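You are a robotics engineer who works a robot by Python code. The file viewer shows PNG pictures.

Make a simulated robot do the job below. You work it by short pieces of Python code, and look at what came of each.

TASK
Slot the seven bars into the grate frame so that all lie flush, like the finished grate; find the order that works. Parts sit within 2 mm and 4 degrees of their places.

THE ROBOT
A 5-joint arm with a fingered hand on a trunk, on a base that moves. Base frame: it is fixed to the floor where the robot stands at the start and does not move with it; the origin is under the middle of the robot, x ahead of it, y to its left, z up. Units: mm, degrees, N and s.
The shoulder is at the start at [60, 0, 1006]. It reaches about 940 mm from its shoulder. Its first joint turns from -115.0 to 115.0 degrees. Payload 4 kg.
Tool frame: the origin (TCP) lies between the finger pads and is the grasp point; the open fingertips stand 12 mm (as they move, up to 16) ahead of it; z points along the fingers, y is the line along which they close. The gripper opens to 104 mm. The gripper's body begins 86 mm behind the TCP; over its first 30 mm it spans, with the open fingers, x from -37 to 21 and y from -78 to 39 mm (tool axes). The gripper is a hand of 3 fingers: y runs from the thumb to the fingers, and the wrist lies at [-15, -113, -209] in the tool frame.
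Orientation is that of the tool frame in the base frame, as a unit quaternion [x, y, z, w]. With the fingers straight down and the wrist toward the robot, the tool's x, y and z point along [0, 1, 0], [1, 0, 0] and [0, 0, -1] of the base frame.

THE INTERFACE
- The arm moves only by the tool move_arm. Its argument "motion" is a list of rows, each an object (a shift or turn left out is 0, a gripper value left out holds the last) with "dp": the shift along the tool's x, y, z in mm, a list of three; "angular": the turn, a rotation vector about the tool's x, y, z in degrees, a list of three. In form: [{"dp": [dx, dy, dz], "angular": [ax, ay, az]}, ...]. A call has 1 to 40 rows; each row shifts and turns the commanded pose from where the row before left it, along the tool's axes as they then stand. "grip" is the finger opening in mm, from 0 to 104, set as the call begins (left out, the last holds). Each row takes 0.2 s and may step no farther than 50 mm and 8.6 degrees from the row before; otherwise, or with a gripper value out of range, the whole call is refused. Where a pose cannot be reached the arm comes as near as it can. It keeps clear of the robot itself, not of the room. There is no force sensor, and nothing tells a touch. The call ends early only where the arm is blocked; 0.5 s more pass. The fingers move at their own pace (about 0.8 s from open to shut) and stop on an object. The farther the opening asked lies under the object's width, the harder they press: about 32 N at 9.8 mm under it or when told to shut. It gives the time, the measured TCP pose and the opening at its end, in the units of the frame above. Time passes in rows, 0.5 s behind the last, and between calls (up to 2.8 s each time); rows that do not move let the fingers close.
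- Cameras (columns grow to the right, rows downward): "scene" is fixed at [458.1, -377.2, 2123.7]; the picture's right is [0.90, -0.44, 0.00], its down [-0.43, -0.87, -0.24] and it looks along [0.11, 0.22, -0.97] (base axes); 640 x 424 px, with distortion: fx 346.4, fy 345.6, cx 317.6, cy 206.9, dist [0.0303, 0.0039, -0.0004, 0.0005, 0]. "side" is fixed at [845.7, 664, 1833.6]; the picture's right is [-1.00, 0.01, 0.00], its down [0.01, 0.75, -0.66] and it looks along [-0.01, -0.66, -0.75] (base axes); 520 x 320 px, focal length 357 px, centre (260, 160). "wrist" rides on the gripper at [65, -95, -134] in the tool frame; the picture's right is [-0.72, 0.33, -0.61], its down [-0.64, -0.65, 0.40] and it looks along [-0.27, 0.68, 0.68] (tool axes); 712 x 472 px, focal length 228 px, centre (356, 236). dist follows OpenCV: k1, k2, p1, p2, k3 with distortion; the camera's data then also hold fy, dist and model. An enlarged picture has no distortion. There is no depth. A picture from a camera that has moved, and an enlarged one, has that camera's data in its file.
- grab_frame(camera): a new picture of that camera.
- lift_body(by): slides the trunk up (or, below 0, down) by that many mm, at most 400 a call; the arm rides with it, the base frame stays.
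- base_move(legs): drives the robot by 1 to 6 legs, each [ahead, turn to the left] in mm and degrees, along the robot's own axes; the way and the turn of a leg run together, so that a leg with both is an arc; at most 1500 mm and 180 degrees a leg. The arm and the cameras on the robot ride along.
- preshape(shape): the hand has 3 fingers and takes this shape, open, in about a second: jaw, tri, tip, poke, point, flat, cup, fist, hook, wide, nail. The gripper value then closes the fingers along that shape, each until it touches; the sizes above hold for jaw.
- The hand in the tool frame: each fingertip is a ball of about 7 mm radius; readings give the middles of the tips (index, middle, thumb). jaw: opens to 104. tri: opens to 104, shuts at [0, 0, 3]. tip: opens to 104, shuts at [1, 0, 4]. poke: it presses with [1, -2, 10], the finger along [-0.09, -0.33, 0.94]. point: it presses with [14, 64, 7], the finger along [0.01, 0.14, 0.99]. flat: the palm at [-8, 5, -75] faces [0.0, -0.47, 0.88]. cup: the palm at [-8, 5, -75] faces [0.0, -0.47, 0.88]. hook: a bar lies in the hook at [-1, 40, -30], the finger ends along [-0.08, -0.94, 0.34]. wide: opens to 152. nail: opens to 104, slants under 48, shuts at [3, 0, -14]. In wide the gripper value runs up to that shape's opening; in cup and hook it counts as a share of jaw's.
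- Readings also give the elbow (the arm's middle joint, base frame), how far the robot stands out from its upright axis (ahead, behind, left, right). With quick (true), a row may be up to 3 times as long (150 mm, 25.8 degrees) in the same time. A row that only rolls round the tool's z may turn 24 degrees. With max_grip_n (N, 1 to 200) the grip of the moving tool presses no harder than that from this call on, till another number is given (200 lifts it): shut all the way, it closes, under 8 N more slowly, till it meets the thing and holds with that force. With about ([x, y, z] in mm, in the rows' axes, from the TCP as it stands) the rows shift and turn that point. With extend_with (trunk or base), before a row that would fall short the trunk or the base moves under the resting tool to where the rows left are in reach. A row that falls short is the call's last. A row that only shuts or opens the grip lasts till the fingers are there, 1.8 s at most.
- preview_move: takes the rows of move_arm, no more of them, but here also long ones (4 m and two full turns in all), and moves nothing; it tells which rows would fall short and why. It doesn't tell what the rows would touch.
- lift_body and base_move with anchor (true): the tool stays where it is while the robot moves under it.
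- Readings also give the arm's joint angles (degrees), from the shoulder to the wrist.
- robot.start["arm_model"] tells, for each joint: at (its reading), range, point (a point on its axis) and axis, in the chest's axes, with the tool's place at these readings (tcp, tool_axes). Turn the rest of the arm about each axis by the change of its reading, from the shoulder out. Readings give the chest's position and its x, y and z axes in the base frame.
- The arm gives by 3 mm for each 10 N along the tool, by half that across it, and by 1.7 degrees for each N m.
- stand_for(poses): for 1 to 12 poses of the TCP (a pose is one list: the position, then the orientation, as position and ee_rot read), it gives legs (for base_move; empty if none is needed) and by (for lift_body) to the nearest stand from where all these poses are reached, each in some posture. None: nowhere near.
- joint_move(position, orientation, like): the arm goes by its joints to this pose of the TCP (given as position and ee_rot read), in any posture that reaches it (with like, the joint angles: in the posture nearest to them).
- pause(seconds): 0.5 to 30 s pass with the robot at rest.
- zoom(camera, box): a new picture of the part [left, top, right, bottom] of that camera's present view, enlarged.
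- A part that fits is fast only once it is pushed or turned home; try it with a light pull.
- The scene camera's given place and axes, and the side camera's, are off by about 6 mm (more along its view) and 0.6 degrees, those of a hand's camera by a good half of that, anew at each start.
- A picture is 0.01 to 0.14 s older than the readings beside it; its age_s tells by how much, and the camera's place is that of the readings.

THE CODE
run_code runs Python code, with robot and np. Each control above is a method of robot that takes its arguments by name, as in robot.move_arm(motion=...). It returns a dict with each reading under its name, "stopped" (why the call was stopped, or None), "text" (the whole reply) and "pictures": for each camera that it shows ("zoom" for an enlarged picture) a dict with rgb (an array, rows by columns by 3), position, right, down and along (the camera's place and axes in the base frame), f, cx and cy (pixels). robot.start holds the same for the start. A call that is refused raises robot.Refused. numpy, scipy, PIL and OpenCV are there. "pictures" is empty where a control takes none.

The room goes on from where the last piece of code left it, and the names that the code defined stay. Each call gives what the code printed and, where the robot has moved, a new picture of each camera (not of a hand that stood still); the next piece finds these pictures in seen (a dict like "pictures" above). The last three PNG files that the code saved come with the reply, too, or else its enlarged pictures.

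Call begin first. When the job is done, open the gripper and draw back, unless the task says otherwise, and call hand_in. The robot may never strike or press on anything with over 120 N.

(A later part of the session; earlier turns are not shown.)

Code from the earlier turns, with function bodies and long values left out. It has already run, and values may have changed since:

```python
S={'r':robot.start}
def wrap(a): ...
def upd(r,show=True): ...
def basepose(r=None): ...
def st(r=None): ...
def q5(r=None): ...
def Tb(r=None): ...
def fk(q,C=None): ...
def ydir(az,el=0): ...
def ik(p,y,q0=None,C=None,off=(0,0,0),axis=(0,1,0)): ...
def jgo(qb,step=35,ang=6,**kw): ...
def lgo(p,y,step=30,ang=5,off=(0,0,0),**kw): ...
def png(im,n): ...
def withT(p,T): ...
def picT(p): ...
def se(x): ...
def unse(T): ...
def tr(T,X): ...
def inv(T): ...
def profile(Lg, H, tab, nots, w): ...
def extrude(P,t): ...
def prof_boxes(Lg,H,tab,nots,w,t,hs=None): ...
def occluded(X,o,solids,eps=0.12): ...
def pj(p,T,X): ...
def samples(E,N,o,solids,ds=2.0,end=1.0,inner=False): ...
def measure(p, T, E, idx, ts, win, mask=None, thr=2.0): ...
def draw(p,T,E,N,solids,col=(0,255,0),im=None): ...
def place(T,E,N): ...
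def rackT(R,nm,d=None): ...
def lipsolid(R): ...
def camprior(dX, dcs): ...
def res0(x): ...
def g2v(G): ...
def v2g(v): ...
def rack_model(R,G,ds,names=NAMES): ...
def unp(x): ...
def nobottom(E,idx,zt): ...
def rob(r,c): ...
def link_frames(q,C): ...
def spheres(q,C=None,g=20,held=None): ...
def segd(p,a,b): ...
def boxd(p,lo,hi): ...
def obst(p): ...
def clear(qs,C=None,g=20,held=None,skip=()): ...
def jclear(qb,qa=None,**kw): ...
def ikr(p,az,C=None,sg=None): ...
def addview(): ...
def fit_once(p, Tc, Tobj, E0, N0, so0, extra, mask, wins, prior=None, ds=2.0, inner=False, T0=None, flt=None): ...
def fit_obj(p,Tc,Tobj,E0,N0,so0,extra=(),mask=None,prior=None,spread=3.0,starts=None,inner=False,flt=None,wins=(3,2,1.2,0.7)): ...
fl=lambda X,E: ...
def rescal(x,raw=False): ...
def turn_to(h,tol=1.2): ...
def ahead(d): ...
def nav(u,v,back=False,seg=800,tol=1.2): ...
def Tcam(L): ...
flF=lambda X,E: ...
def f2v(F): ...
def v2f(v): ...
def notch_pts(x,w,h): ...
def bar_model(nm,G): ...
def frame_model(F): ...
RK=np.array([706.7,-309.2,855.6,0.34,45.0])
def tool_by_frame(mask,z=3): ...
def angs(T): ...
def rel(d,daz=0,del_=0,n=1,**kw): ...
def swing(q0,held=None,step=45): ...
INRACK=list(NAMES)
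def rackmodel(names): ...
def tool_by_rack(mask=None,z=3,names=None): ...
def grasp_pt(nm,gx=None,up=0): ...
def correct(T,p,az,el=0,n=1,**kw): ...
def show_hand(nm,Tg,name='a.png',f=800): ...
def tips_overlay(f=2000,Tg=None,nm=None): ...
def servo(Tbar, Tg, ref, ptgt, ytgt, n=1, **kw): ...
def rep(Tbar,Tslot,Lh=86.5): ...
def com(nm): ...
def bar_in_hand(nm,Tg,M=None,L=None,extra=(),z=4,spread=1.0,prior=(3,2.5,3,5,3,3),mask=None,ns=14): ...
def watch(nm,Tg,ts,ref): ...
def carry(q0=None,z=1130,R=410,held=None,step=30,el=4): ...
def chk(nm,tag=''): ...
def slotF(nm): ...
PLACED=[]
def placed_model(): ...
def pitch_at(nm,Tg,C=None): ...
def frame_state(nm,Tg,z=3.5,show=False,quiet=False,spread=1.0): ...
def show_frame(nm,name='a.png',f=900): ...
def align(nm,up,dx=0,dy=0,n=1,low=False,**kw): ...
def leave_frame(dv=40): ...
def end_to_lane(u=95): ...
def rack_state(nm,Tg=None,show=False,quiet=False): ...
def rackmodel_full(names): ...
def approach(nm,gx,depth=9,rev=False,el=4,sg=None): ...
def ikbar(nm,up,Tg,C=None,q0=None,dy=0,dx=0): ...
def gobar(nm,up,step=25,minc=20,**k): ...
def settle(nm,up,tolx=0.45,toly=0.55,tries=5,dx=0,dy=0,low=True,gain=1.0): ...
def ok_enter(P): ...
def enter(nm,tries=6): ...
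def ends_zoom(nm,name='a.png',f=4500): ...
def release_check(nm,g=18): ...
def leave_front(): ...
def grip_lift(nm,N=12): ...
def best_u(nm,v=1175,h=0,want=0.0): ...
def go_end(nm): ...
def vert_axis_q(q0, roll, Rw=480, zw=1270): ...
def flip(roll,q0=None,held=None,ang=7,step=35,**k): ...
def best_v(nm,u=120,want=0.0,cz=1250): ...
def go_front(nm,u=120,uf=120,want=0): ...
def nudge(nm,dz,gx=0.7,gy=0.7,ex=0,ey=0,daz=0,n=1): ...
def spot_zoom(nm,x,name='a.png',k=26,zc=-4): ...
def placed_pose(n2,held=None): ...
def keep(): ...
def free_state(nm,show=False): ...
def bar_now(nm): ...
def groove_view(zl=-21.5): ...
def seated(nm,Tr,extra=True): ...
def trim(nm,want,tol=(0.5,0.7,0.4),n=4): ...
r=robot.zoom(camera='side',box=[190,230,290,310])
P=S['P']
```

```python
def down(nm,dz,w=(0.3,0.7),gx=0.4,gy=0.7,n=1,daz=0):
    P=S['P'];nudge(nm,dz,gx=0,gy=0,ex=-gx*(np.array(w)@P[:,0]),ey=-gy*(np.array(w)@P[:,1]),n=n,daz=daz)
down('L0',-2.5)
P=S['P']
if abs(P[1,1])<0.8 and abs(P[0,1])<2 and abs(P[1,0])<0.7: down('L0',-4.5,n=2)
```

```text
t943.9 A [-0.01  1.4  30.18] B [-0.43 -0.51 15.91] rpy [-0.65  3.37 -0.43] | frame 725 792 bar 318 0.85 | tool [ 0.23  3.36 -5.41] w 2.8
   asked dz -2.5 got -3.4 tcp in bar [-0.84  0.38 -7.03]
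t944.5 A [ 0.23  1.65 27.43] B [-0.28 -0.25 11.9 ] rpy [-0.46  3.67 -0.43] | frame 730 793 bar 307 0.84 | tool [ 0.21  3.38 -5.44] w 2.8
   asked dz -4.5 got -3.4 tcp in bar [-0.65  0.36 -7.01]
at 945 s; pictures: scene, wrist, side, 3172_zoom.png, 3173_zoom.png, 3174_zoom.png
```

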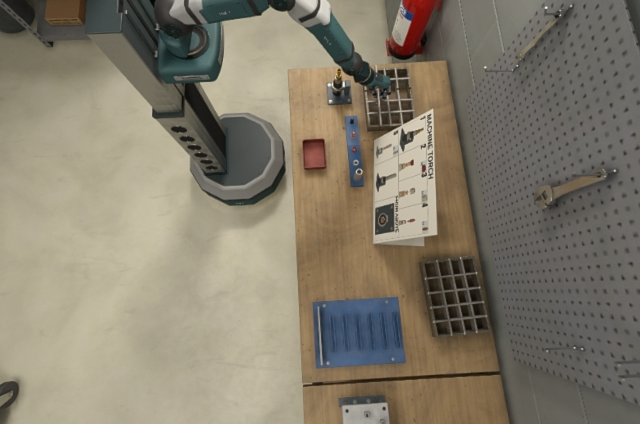

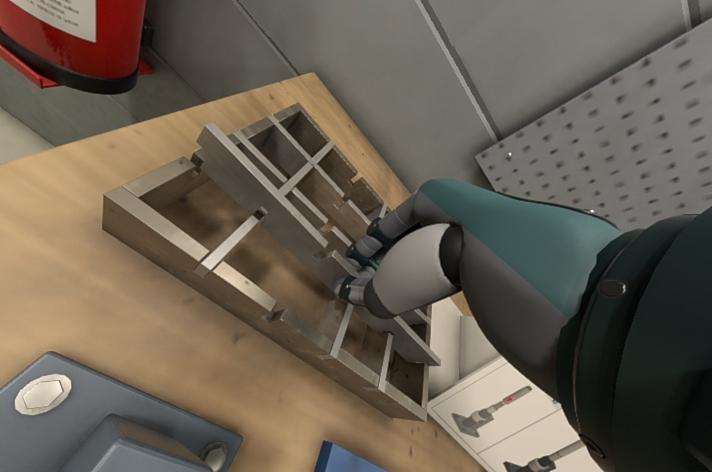

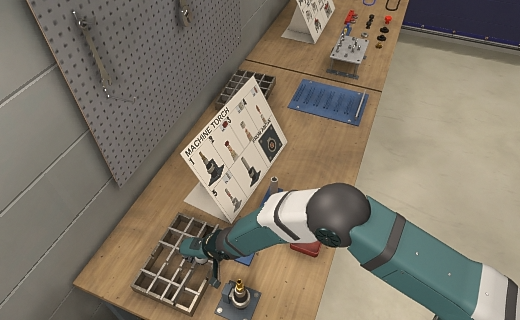

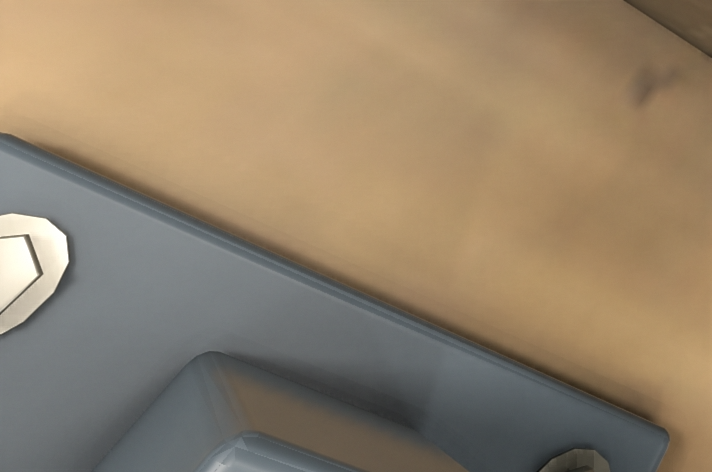

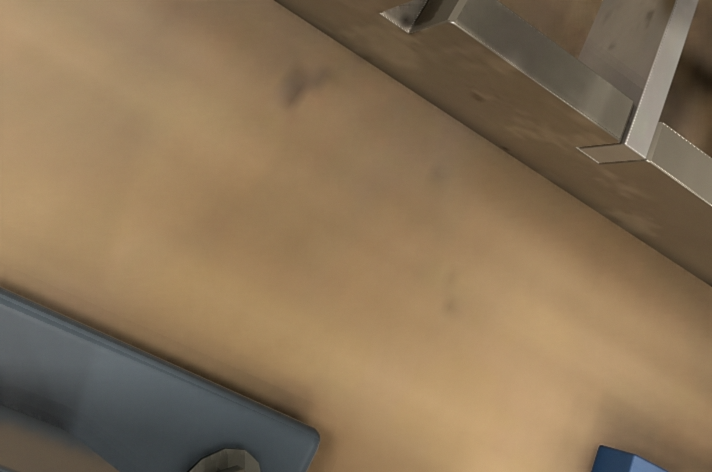

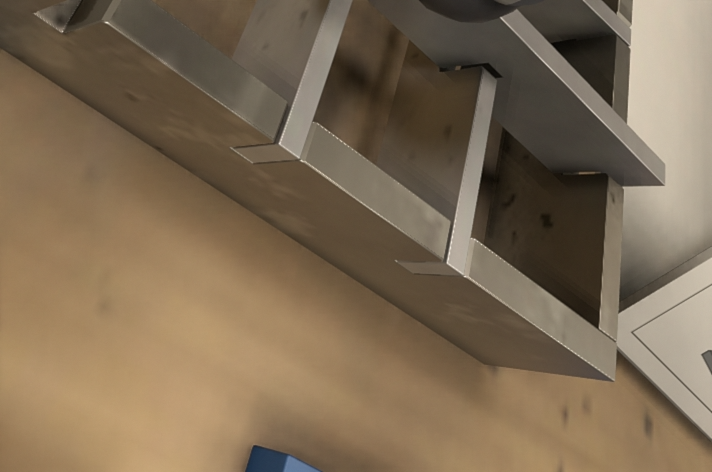

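```python
down('L0',-3.5,w=(0.5,0.5),gy=1.0,gx=0.3,n=2)
down('L0',-3.0,w=(0.5,0.5),gy=1.0,gx=0.3,n=2);print(tr(inv(S['Tg']),S['r']['fingertips']))
```

```text
t945.2 A [ 0.25 -0.42 23.24] B [-0.08 -0.12 10.7 ] rpy [0.2  2.96 0.06] | frame 737 802 bar 307 0.86 | tool [ 0.22  3.45 -5.45] w 2.8
   asked dz -3.5 got -2.7 tcp in bar [-0.71  0.41 -7.01]
t945.8 A [ 0.42  0.28 21.88] B [ 0.17 -0.07 10.85] rpy [ 0.34  2.6  -0.09] | frame 742 807 bar 307 0.87 | tool [ 0.27  3.54 -5.49] w 3.1
   asked dz -3.0 got -0.7 tcp in bar [-0.7   0.77 -7.14]
[[ -5.91   6.41 -11.51]
 [ 10.65   7.76  -7.86]
 [ -1.6   -7.56 -10.37]]
at 946 s; pictures: scene, wrist, side, 3189_zoom.png, 3190_zoom.png, 3191_zoom.png
```

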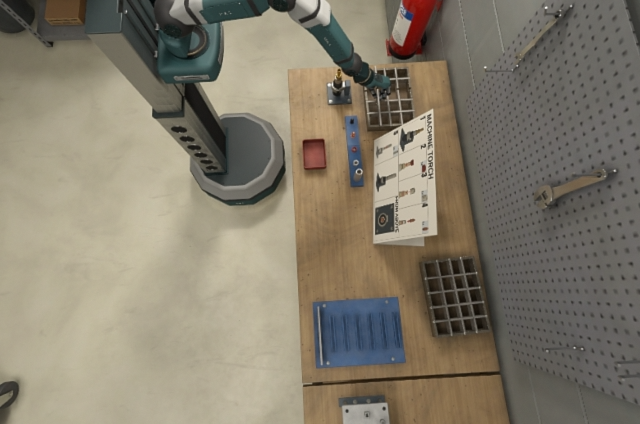

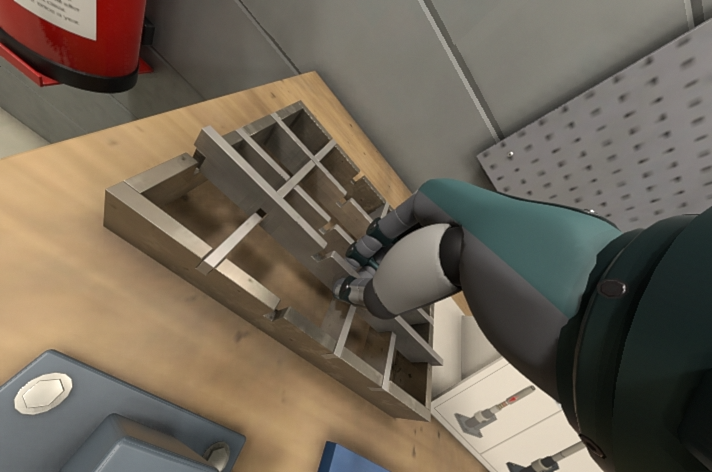

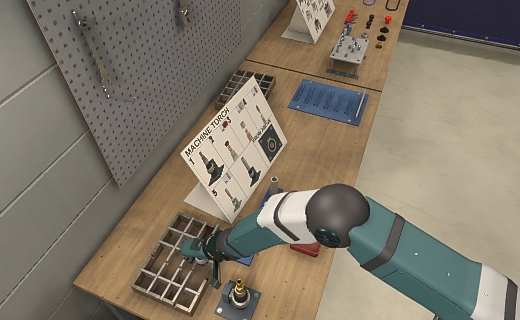

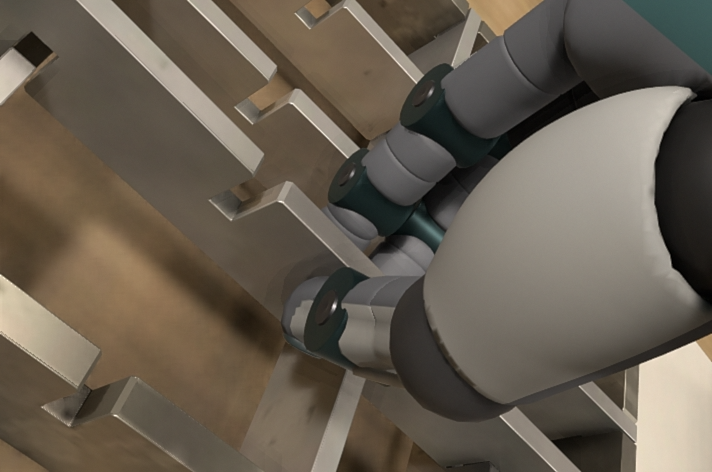

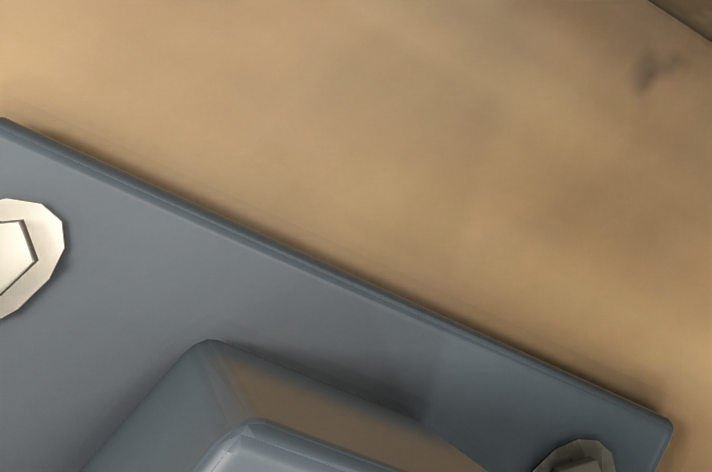

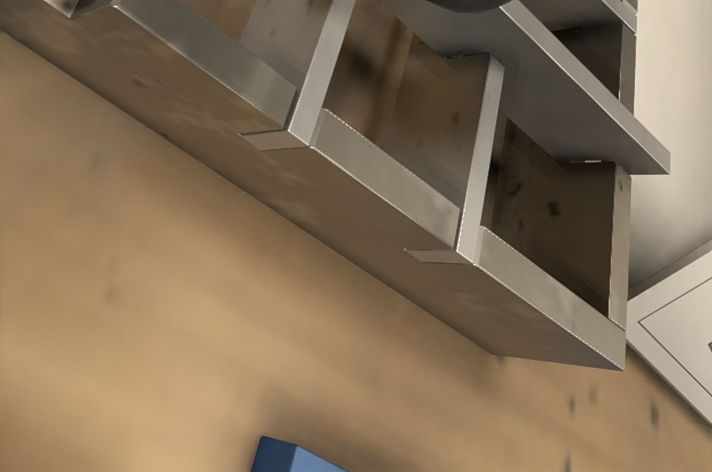

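```python
rel([0,0,1.5]);frame_state('L0',S['Tg']);release_check('L0',g=16);show_frame('L0')
```

```text
t946.1 A [ 0.59  0.27 20.73] B [ 0.42 -0.05 11.78] rpy [ 0.33  2.11 -0.08] | frame 750 815 bar 308 0.86 | tool [ 0.31  3.56 -5.52] w 3.1
t948.3 A [0.2  0.06 0.1 ] B [ 0.2   0.27 -0.29] rpy [0.16 0.09 0.05] | frame 706 805 bar 360 0.86 | tool [ 0.21  3.42 -5.42] w 16.9
at 948 s; pictures: scene, wrist, side, a.png
```

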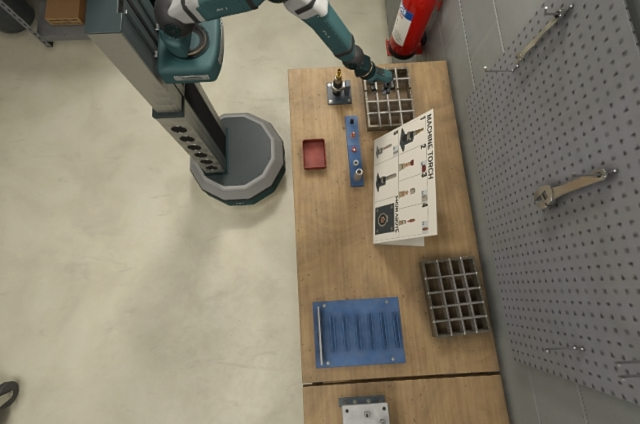

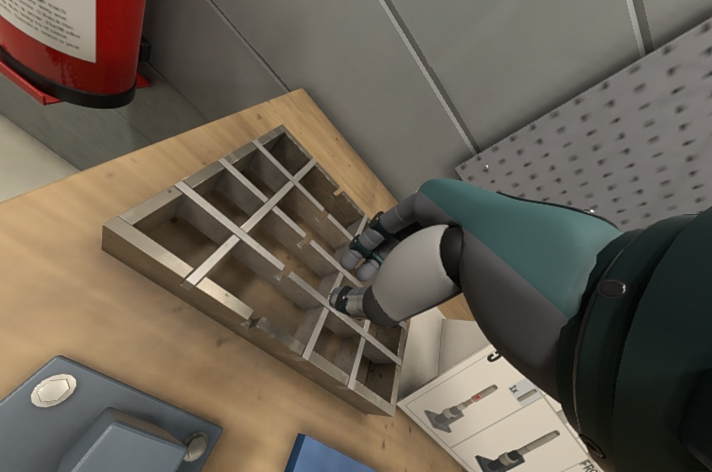

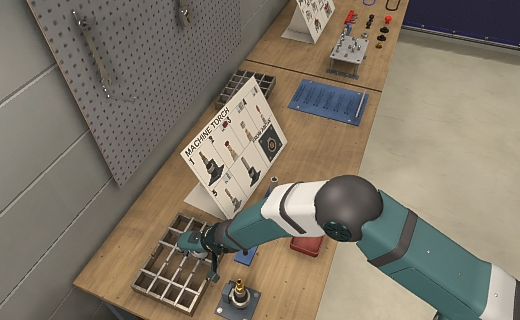

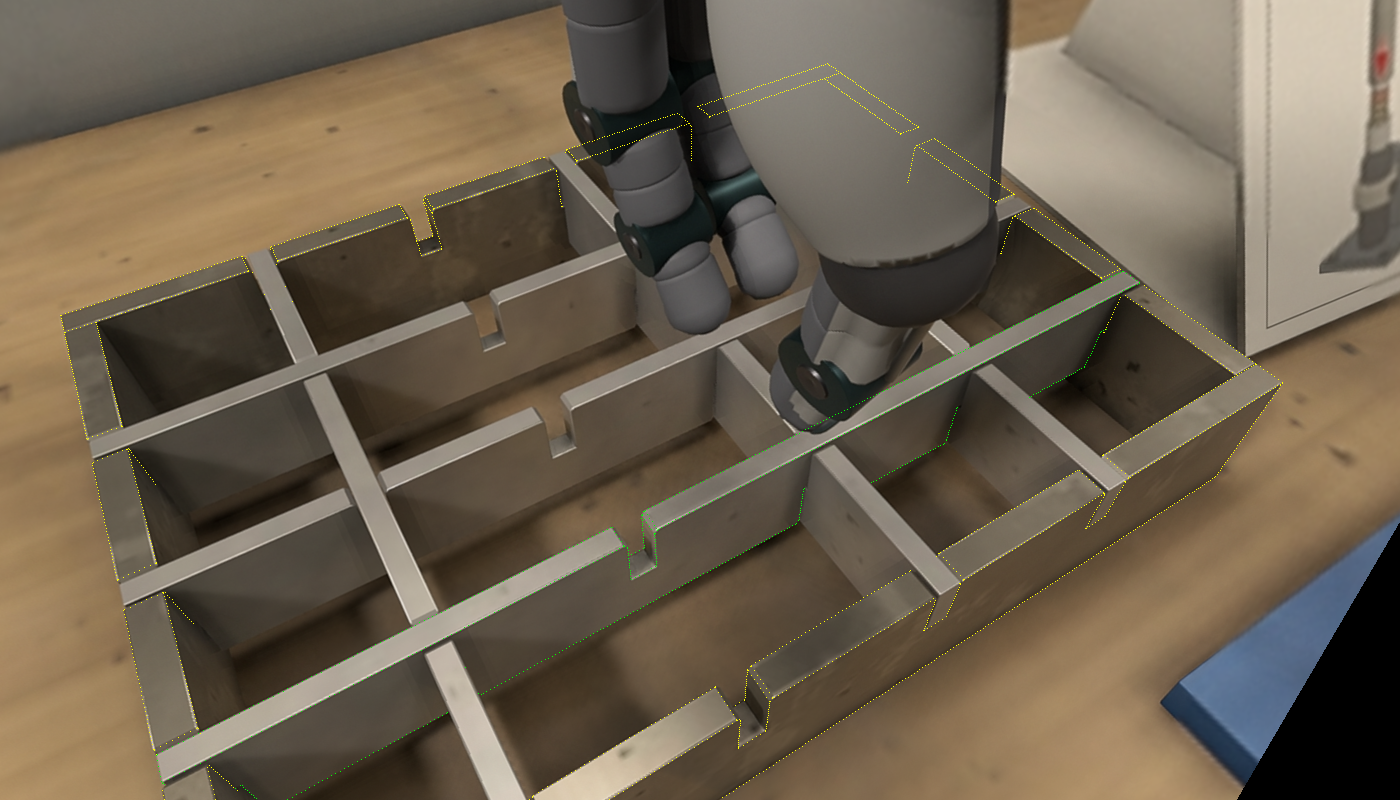

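```python
PLACED.append('L0');leave_front();ahead(115-basepose()[0]);turn_to(-90,2);nav(105,-295,seg=1100,tol=1.5)
ahead((353+basepose()[1]));turn_to(0,2.5);st()
nm='S0';Tr=rackT(RK,nm);p=tr(Tr,[[-0.8,0,-8.3]])[0]
q,e=ik(p,ydir(RK[3]+180,4),[0,50,70,90,-160]);print(q,e,angs(fk(q)),clear([q]));S['Tg']=inv(fk(q))@Tr;print(best_u(nm))
```

```text
at [ 103.02 -299.78  -90.84]
t 969.5 stop None tcp [ 572.22 -344.83 1128.2 ] yaz 6.32 yel 3.76 xel -5.50 grip 16.9 base [ 102.54 -352.13   -0.18] cz 1249.9 q [0.2, 0.0, 142.3, -3.5, -8.3]
[  -9.19   69.9    79.71   71.93 -169.14] 3.8804810314727926e-13 [-179.66    4.      7.17] {'bench': (9, 'hand1'), 'next': (120, 'hand12'), 'grate': (241, 'fore'), 'sign': (261, 'fore')}
732.6780255552892
at 970 s; pictures: scene, wrist, side
```

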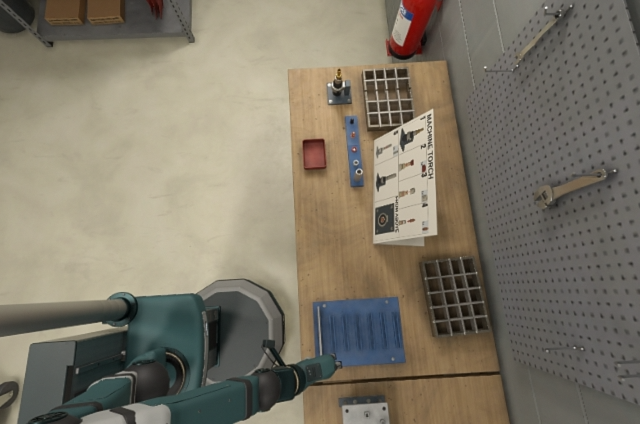

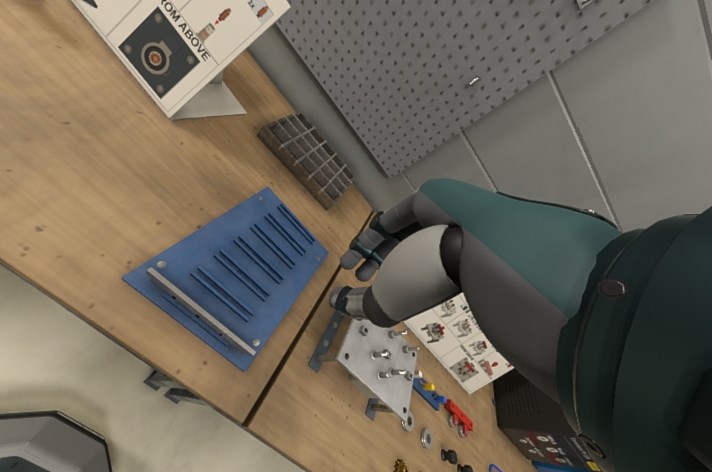

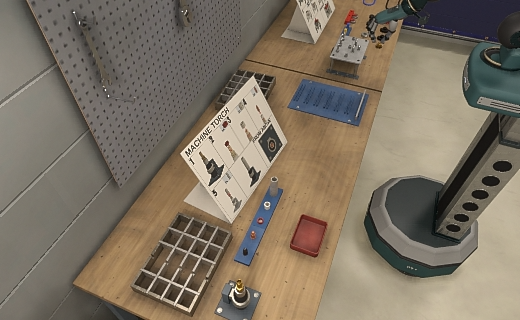

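```python
flip(-165,q0=-9.2);az=RK[3]+180
q,e=ik(p+[0,0,90],ydir(az,4),[0,50,70,90,-160]);c=jclear(q);print(q,e,c);assert e<0.3 and min(v[0] for v in c.values())>25
jgo(q,grip=21,ang=7,show=False);lgo(p+[0,0,36],ydir(az,4),step=20,show=False);seated('S0',Tr)
Tbar=S['Tt']@S['Tg'];correct(S['Tt'],tr(Tbar,[[-0.8,0,-4.3]])[0],angs(Tbar)[0],4,n=3) if abs(wrap(angs(Tbar)[0]-az))<3 else correct(S['Tt'],tr(Tbar,[[-0.8,0,-4.3]])[0],angs(Tbar)[0]+180,4,n=3)
seated('S0',Tr);trim('S0',[-0.7,0,-8.4]);show_hand('S0',S['Tg'],f=900)
```

```text
[ -9.2   33.5  105.33  41.18  -8.3 ] {'bench': (186, 'hand3'), 'next': (214, 'hand1'), 'sign': (311, 'hand4'), 'grate': (313, 'hand4')}
[  -9.2    33.5   105.33   41.16 -165.  ] {'bench': (185, 'hand3'), 'next': (187, 'hand2'), 'grate': (301, 'hand2'), 'sign': (312, 'hand4')}
[  -9.38   57.5    86.77   77.28 -168.99] 3.84988437842045e-13 {'bench': (99, 'hand1'), 'next': (167, 'hand12'), 'sign': (286, 'fore'), 'grate': (300, 'fore')}
t980.2 tcp in bar [-0.54 -0.61 25.88] D [-0.97  0.69  0.22 -0.25 -0.07  0.08] [-179.63    3.82    6.95] (169, np.float64(0.8)) w 21.4
t981.2 tcp in bar [ 0.37  0.44 -4.84] D [ 0.58 -1.03 -0.86 -0.15 -0.23  0.2 ] [-179.64    3.88    7.05] (158, np.float64(0.83)) w 21.4
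t981.8 tcp in bar [-1.02 -0.75 -6.75] D [ 0.58 -0.42 -0.15 -0.12 -0.15  0.07] [-179.63    3.79    7.11] (160, np.float64(0.83)) w 21.4
t982.2 tcp in bar [-0.13  0.47 -8.92] D [-0.42  1.35 -0.58 -0.16  0.11  0.02] [-179.63    3.92    6.89] (161, np.float64(0.83)) w 21.4
t982.7 tcp in bar [-1.05  0.47 -8.  ] D [ 0.07 -0.34  0.01 -0.13 -0.15  0.06] [-179.63    3.79    7.11] (160, np.float64(0.84)) w 21.4
at 983 s; pictures: scene, wrist, side, a.png
```

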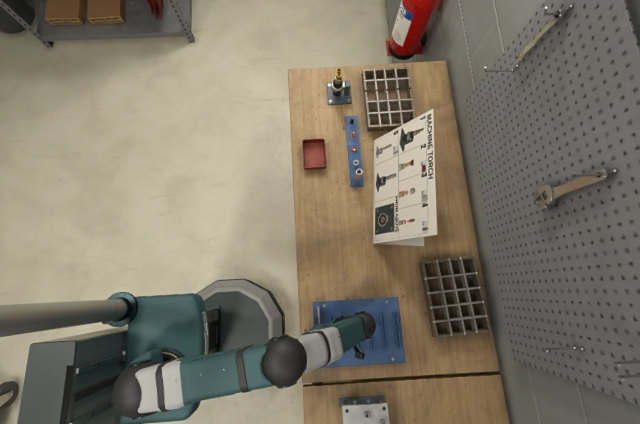

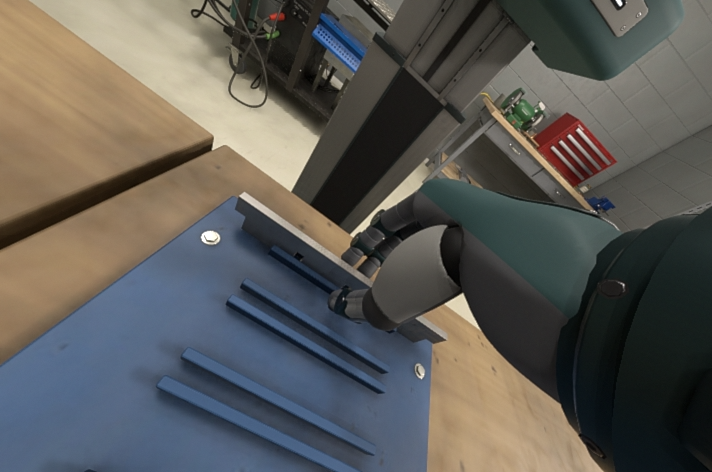

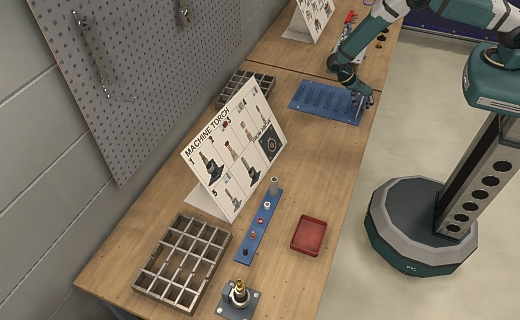

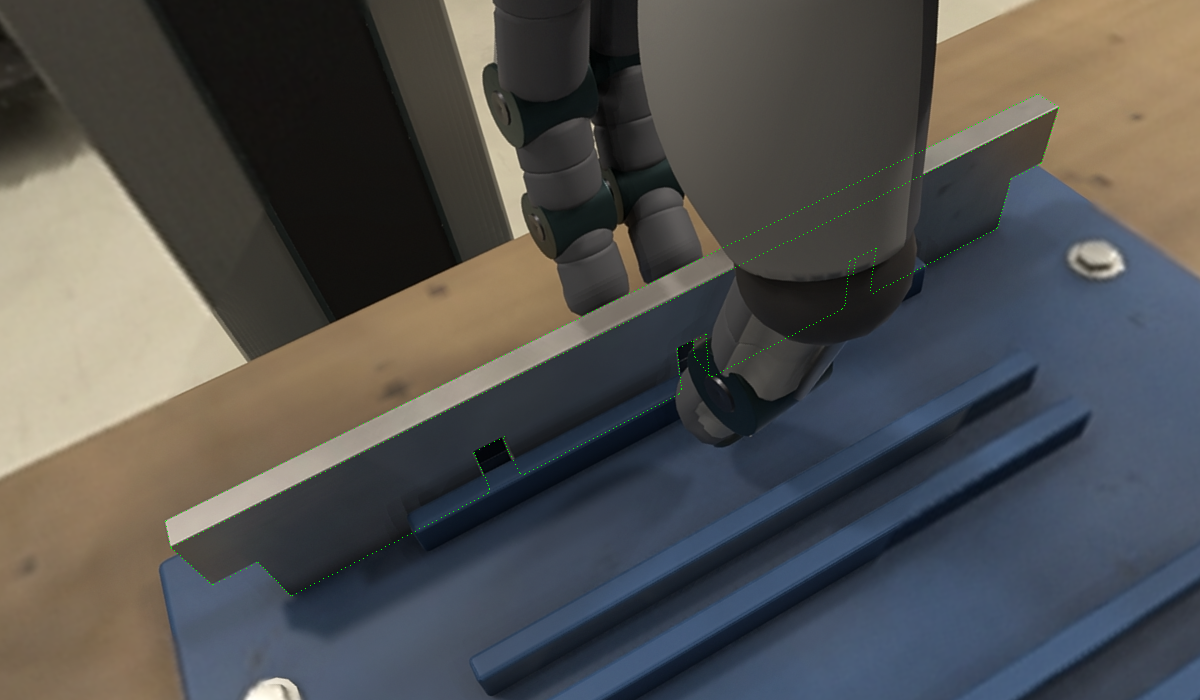

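```python
def bar_now(nm):
    chk(nm);Tt=Tb();D=unse(inv(rackT(RK,nm))@Tt@S['Tg']);print('  D',D,'tcp in bar',inv(S['Tg'])[:3,3],np.round(tr(inv(S['Tg']),S['r']['fingertips']),1).tolist());S['Tt']=Tt
upd(robot.move_arm(motion=[{}]*6,grip=0,max_grip_n=12),False);seated('S0',Tr);S['Tg0']=S['Tg'].copy()
rel([0,0,6],n=2);bar_now('S0');rel([0,0,10],n=2);bar_now('S0')
for i in range(2):
    upd(robot.pause(seconds=2),False);bar_now('S0')
show_hand('S0',S['Tg'],f=900)
```

```text
t985.1 tcp in bar [-1.5  -0.41 -7.84] D [ 0.66  0.64 -0.07 -1.18 -0.09  0.36] [-179.63    3.79    7.11] (152, np.float64(0.78)) w 1.3
 986.0 hold [ 0.12  0.28 -0.2  -0.57  0.78  0.41] 0.74 1.2
  D [ 2.14  1.07  5.02 -1.84  0.75  0.75] tcp in bar [-1.52 -0.61 -7.66] [[5.8, -7.4, -10.4], [-12.3, -8.7, -12.9], [-1.2, 8.2, -11.7]]
 986.7 hold [ 0.34  0.1  -0.5  -0.11  0.72  1.31] 0.84 1.1
  D [ 1.71  1.44 17.43 -1.25  0.89  1.66] tcp in bar [-1.76 -0.45 -7.37] [[5.4, -7.4, -10.0], [-12.7, -8.4, -12.5], [-1.3, 8.3, -11.5]]
 988.7 hold [ 0.6  -0.04 -0.51  0.11  0.82  0.62] 0.84 1.2
  D [ 1.99  1.23 17.02 -1.16  0.79  0.96] tcp in bar [-2.01 -0.36 -7.36] [[5.2, -7.2, -10.0], [-12.8, -8.4, -12.5], [0.1, 9.1, -10.4]]
 990.7 hold [ 0.61 -0.04 -0.51  0.11  0.82  0.62] 0.84 1.2
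  D [ 2.    1.23 17.02 -1.16  0.8   0.96] tcp in bar [-2.02 -0.36 -7.36] [[5.2, -7.2, -10.0], [-12.8, -8.4, -12.5], [0.1, 9.1, -10.4]]
at 991 s; pictures: scene, wrist, side, a.png
```

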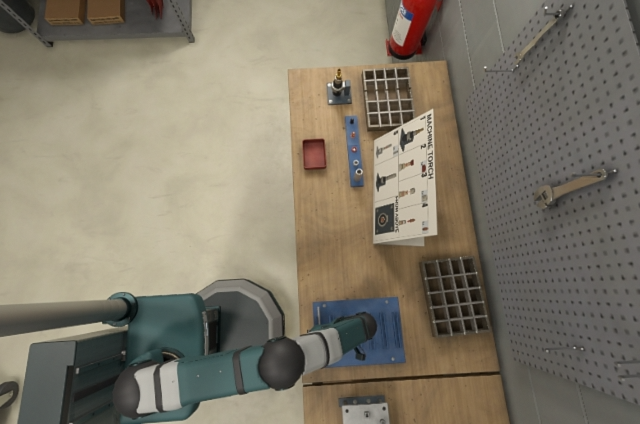

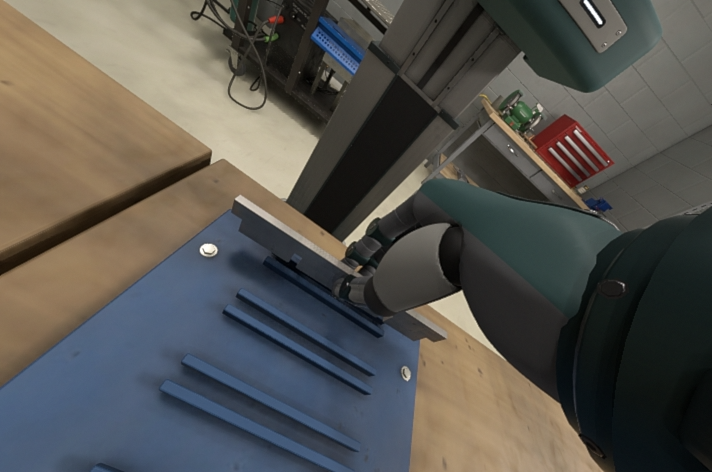

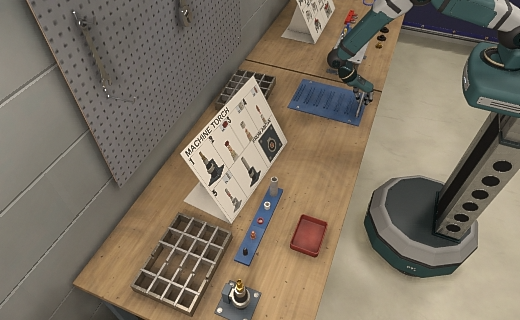

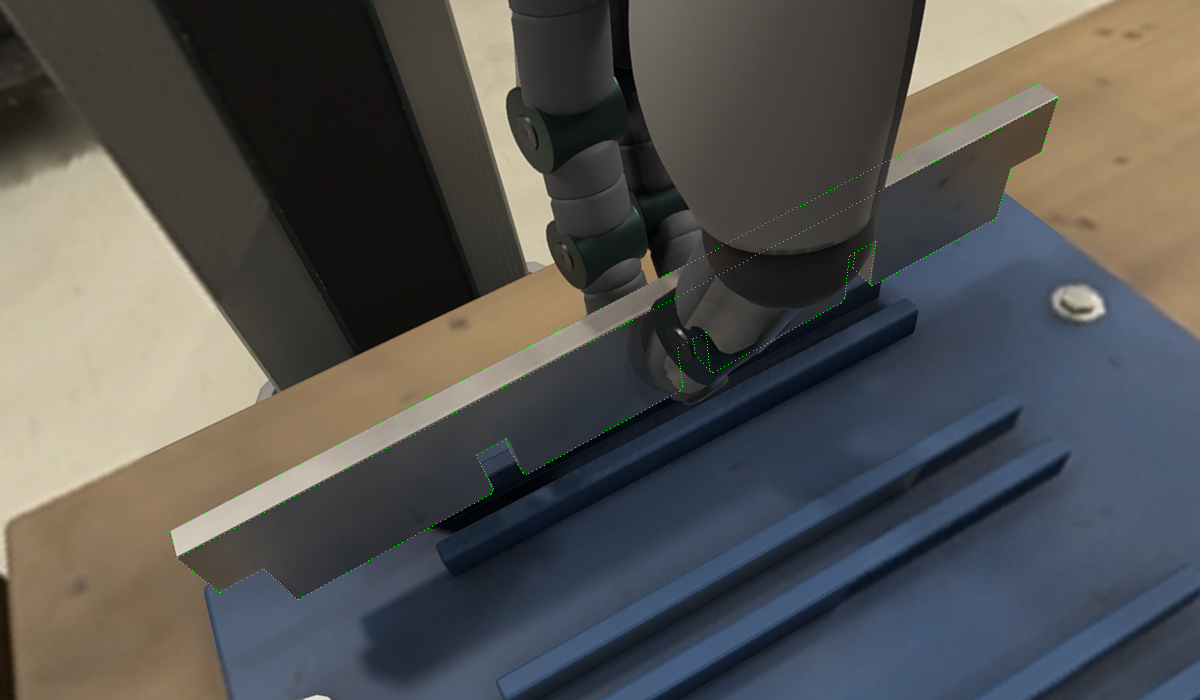

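```python
INRACK.remove('S0');rel([0,0,70],n=5);chk('S0','up')
q0=q5()[0]
for q in (vert_axis_q(q0,q5()[4],Rw=480,zw=1280),vert_axis_q(q0,10,Rw=480,zw=1280)):
    c=jclear(q,held=95);print(q,c);assert min(v[0] for v in c.values())>30
    jgo(q,ang=5,step=25,show=False);chk('S0','roll');assert inv(S['Tg'])[2,3]<-6
carry(0,held=95);chk('S0','carry');st();print(inv(S['Tg'])[:3,3],tr(inv(S['Tg']),S['r']['fingertips']))
```

```text
up 992.2 hold [ 0.56 -0.07 -0.32  0.34  0.83  0.67] 0.9 1.2
[  -9.1    32.3   105.21   42.46 -169.5 ] {'bench': (70, 'bar'), 'next': (79, 'bar'), 'sign': (257, 'bar'), 'grate': (291, 'bar')}
roll 994.6 hold [ 0.28 -0.03 -0.34 -1.12  2.28 -2.75] 0.94 1.6
[ -9.1   32.3  105.21  42.48  10.  ] {'next': (121, 'bar'), 'bench': (192, 'bar'), 'grate': (253, 'bar'), 'sign': (255, 'bar')}
roll 1003.6 hold [ 0.35  0.71  0.08 -0.35  1.89  2.44] 0.65 0.5
carry 1005.6 hold [ 0.67  0.46 -0.9  -0.43  1.84  2.75] 0.87 0.5
t 1005.6 stop None tcp [ 573.36 -332.4  1127.9 ] yaz -8.14 yel 3.98 xel 6.57 grip 0.5 base [ 102.52 -351.05   -0.25] cz 1249.5 q [0.0, 0.2, 143.4, -5.1, 10.0]
[-1.99 -0.72 -7.01] [[  5.28  -7.92  -9.11]
 [-11.43  -8.08 -11.16]
 [  0.62   7.94  -9.94]]
at 1006 s; pictures: scene, wrist, side, 3310_zoom.png, 3311_zoom.png, 3312_zoom.png
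```

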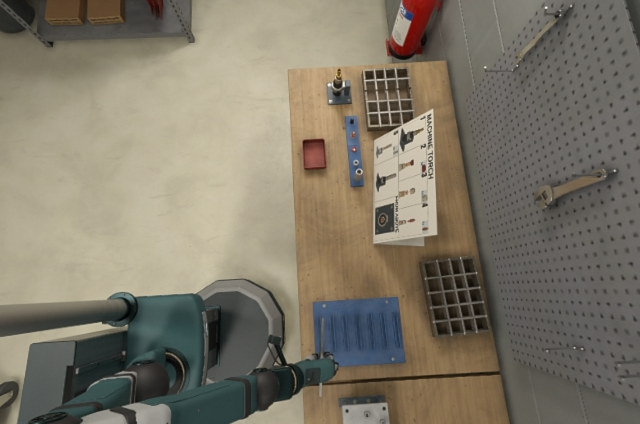

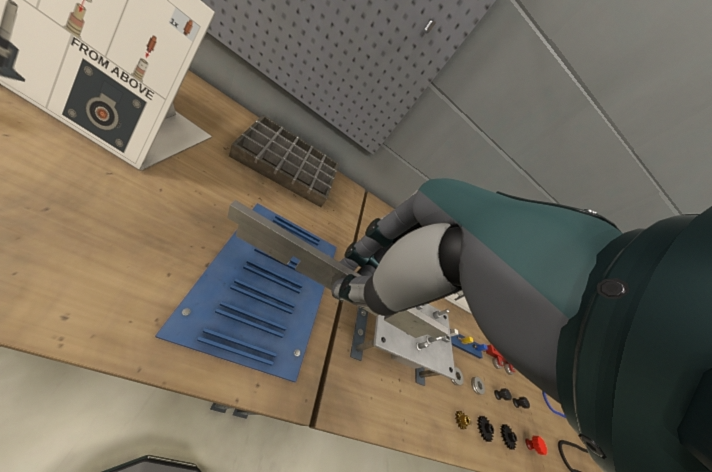

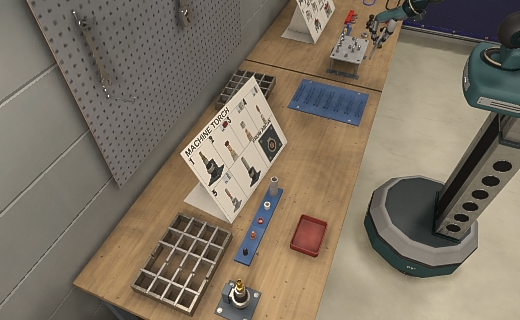

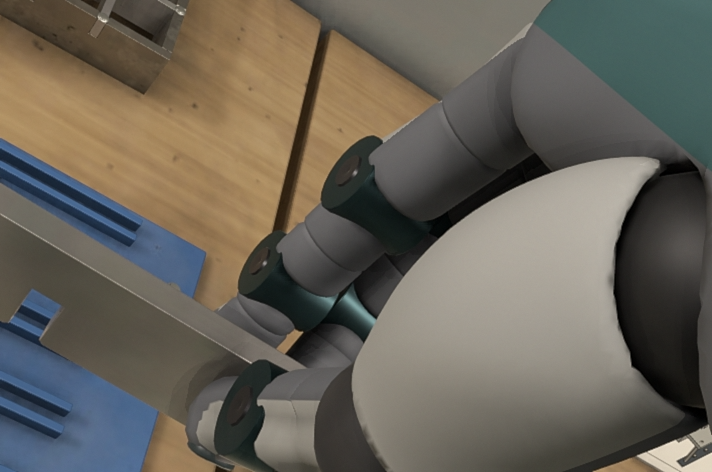

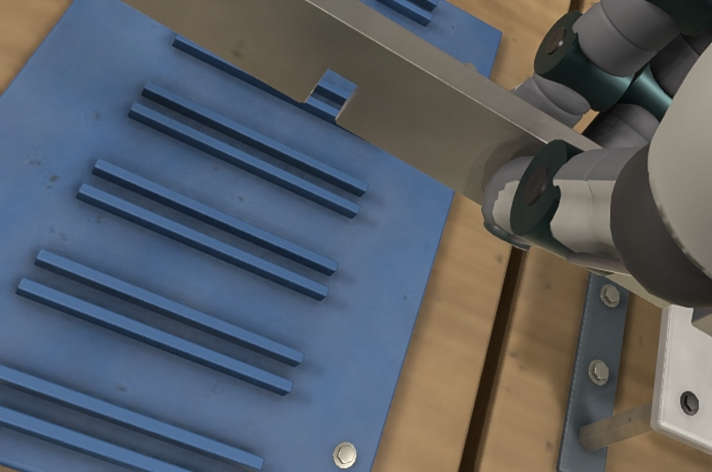

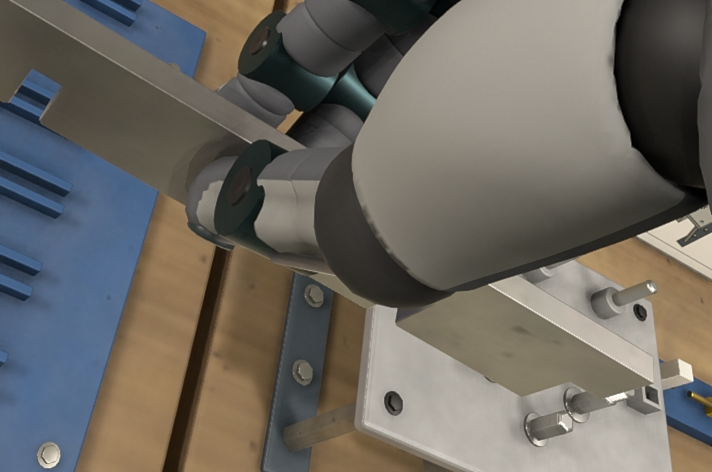

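```python
go_end('S0');print(pitch_at('S0',S['Tg']),inv(S['Tg'])[:3,3])
```

```text
at [ 75.38 403.64  92.29]
  at [  88.36 1167.21   89.02]
corner 1021.7 hold [ 0.58  0.34 -0.7  -0.83 -0.32  2.99] 0.92 0.5
swung 1030.0 hold [ 1.06  0.35 -0.75 -1.42  1.24  1.78] 0.87 1.6
aim u 732.7496398173022
  at [ 711.54 1162.75   -0.85]
stand 1033.8 hold [ 0.67 -0.2  -0.93 -0.57  2.05  0.7 ] 0.87 1.6
t 1033.8 stop None tcp [ 815.14  753.61 1131.4 ] yaz -94.68 yel 3.36 xel 6.49 grip 1.6 base [ 711.54 1162.75   -0.85] cz 1247.8 q [86.0, -0.8, 143.2, -3.4, 9.9]
best u 716.6805860656439
(np.float64(-0.38305224145514893), 2.8565812938727276e-13, array([ 78.12,  54.58, 110.12, -24.71,  14.83])) [-1.93 -0.11 -6.99]
at 1034 s; pictures: scene, wrist, side, 3334_zoom.png, 3335_zoom.png, 3336_zoom.png
```

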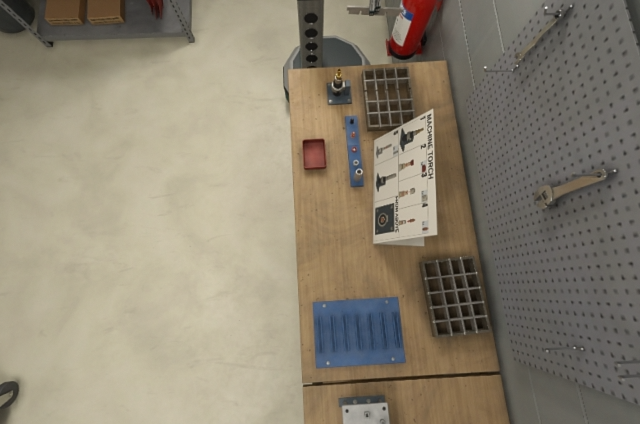

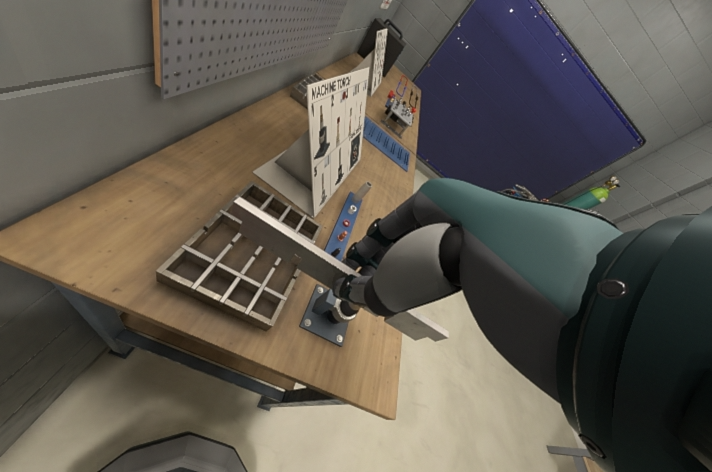

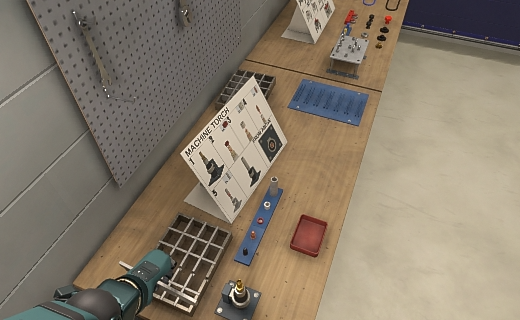

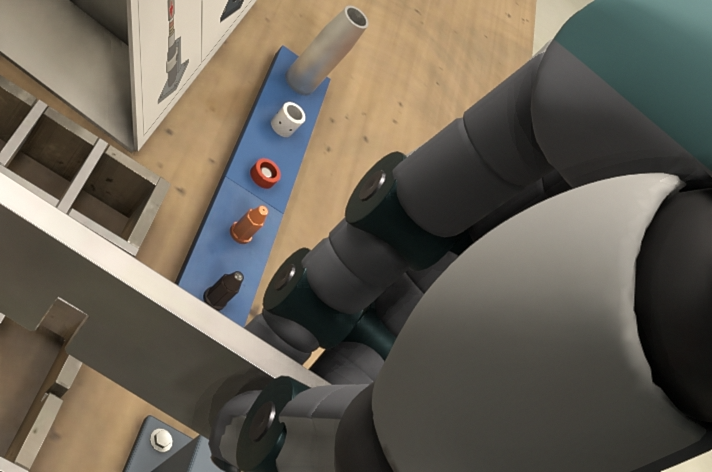

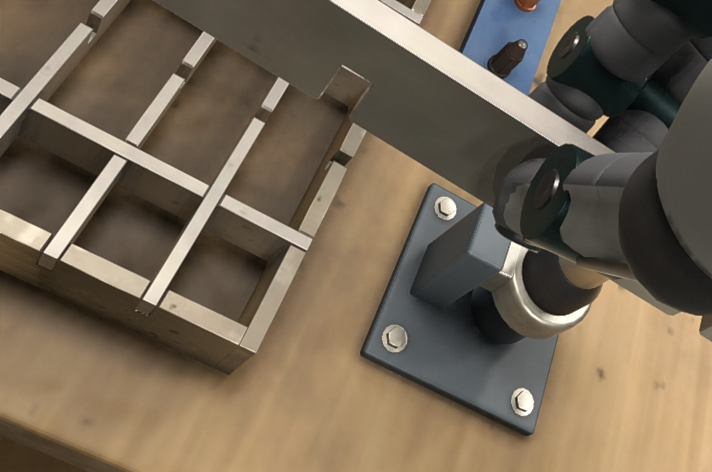

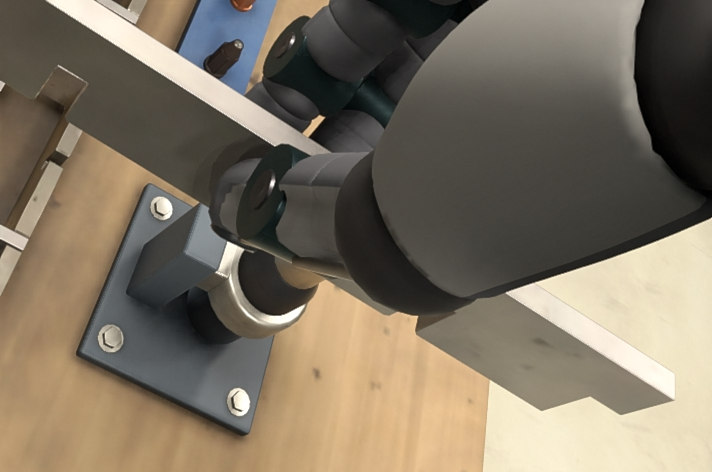

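```python
gobar('S0',220);gobar('S0',130);chk('S0')
gobar('S0',62,step=20,minc=15);frame_state('S0',S['Tg'],show=True);print(inv(S['Tg'])[:3,3],tr(inv(S['Tg']),S['r']['fingertips']))
```

```text
220 [ 78.12  26.74 116.61  -3.36  14.83] 0.0 {'torch': (100, 'bar'), 'sign': (166, 'hand3'), 'parts': (169, 'bar'), 'wall': (174, 'bar')}
130 [ 78.1   39.22 115.69 -14.93  14.88] 0.0 {'torch': (57, 'bar'), 'parts': (103, 'bar'), 'bench': (114, 'bar'), 'sign': (151, 'hand3')}
 1038.0 hold [ 0.1   0.01 -0.59 -0.37  1.88  0.86] 0.66 1.6
62 [ 78.08  49.67 112.47 -22.39  15.12] 0.0 {'bench': (45, 'bar'), 'torch': (49, 'bar'), 'parts': (81, 'bar'), 'sign': (143, 'hand4')}
t1039.2 A [-1.07 -2.07 64.42] B [-1.07 -2.75 63.91] rpy [-0.02  0.17 -0.22] | frame 446 537 bar 201 0.88 | tool [-90.77   2.25   9.37] w 1.6
[-1.84 -0.08 -6.84] [[  4.64  -7.4   -9.62]
 [-12.77  -8.58 -11.06]
 [ -0.45   7.68  -9.88]]
at 1039 s; pictures: scene, wrist, side, a.png
```

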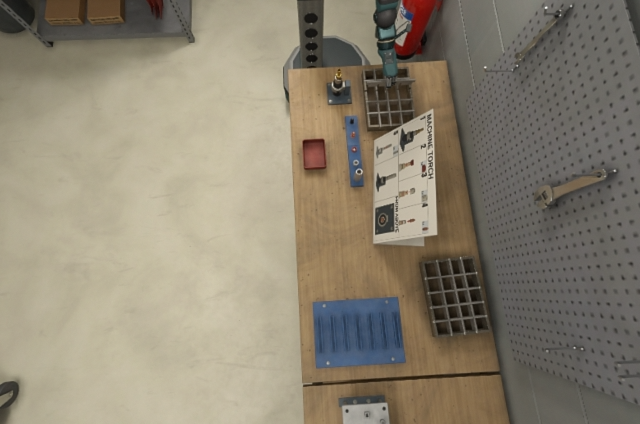

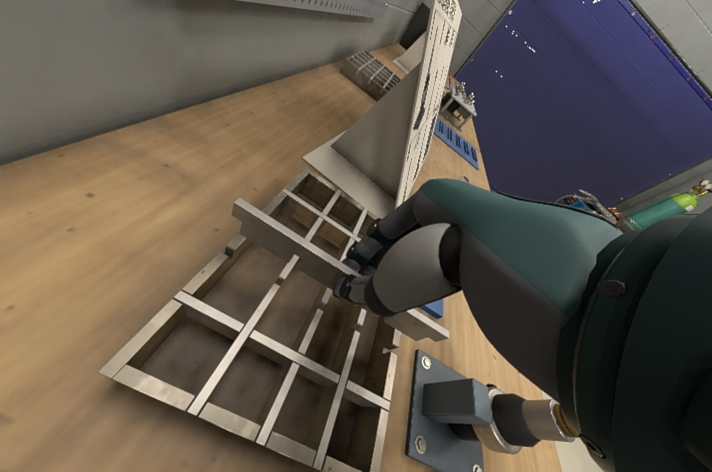

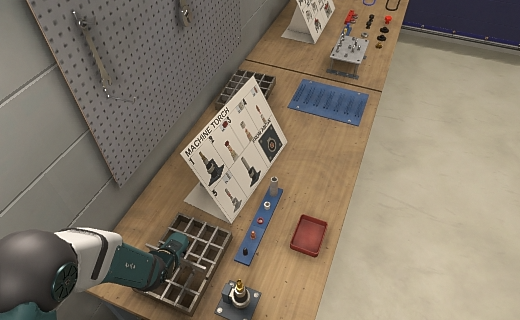

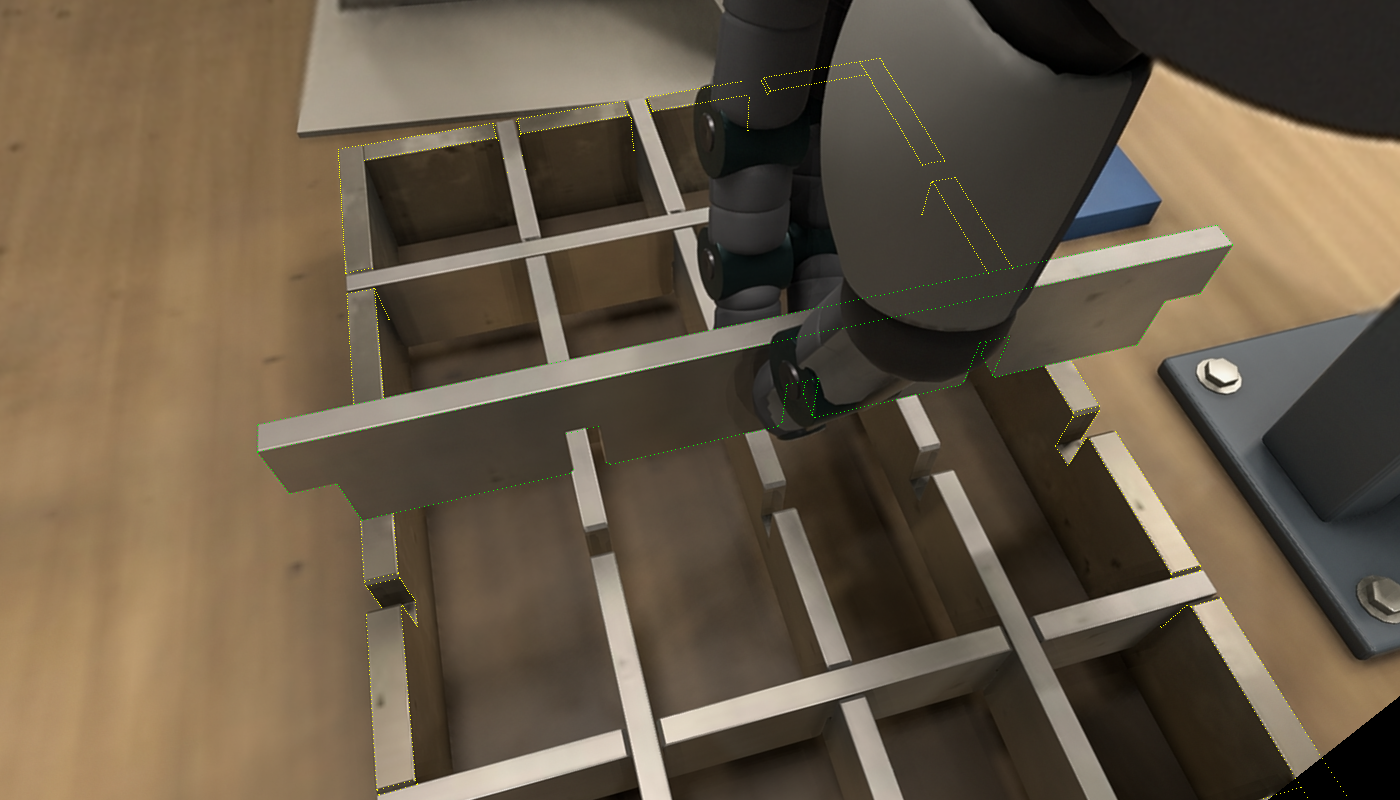

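```python
gobar('S0',100,dx=-10);ahead(42);chk('S0','moved');print(pitch_at('S0',S['Tg']))
gobar('S0',58,step=20,minc=15);frame_state('S0',S['Tg'])
align('S0',28,low=True,n=3);frame_state('S0',S['Tg']);
```

```text
100 [ 78.97  43.52 114.89 -18.48  13.46] 0.0 {'torch': (39, 'bar'), 'bench': (48, 'bar'), 'parts': (79, 'bar'), 'sign': (142, 'hand4')}
moved 1041.6 hold [ 0.26 -0.49 -1.23  0.06  1.91  2.08] 0.91 1.2
(np.float64(1.555569950915786), 6.075621348219704e-13, array([ 82.05,  54.29, 111.89, -26.5 ,  11.5 ]))
58 [ 82.05  49.83 113.96 -24.1   11.5 ] 0.0 {'bench': (45, 'bar'), 'torch': (49, 'bar'), 'parts': (83, 'bar'), 'wall': (140, 'bar')}
t1042.6 A [-1.33 -2.22 57.82] B [-1.42  2.74 55.22] rpy [0.45 0.87 1.64] | frame 393 471 bar 213 0.92 | tool [-92.13   2.81   7.29] w 1.2
t1043.7 A [-0.65  2.87 30.24] B [-0.75 -1.88 26.9 ] rpy [ 1.89  1.08 -1.59] | frame 379 457 bar 218 0.91 | tool [-93.74   2.87   8.65] w 1.5
at 1044 s; pictures: scene, wrist, side, 3383_zoom.png, 3384_zoom.png, 3385_zoom.png
```

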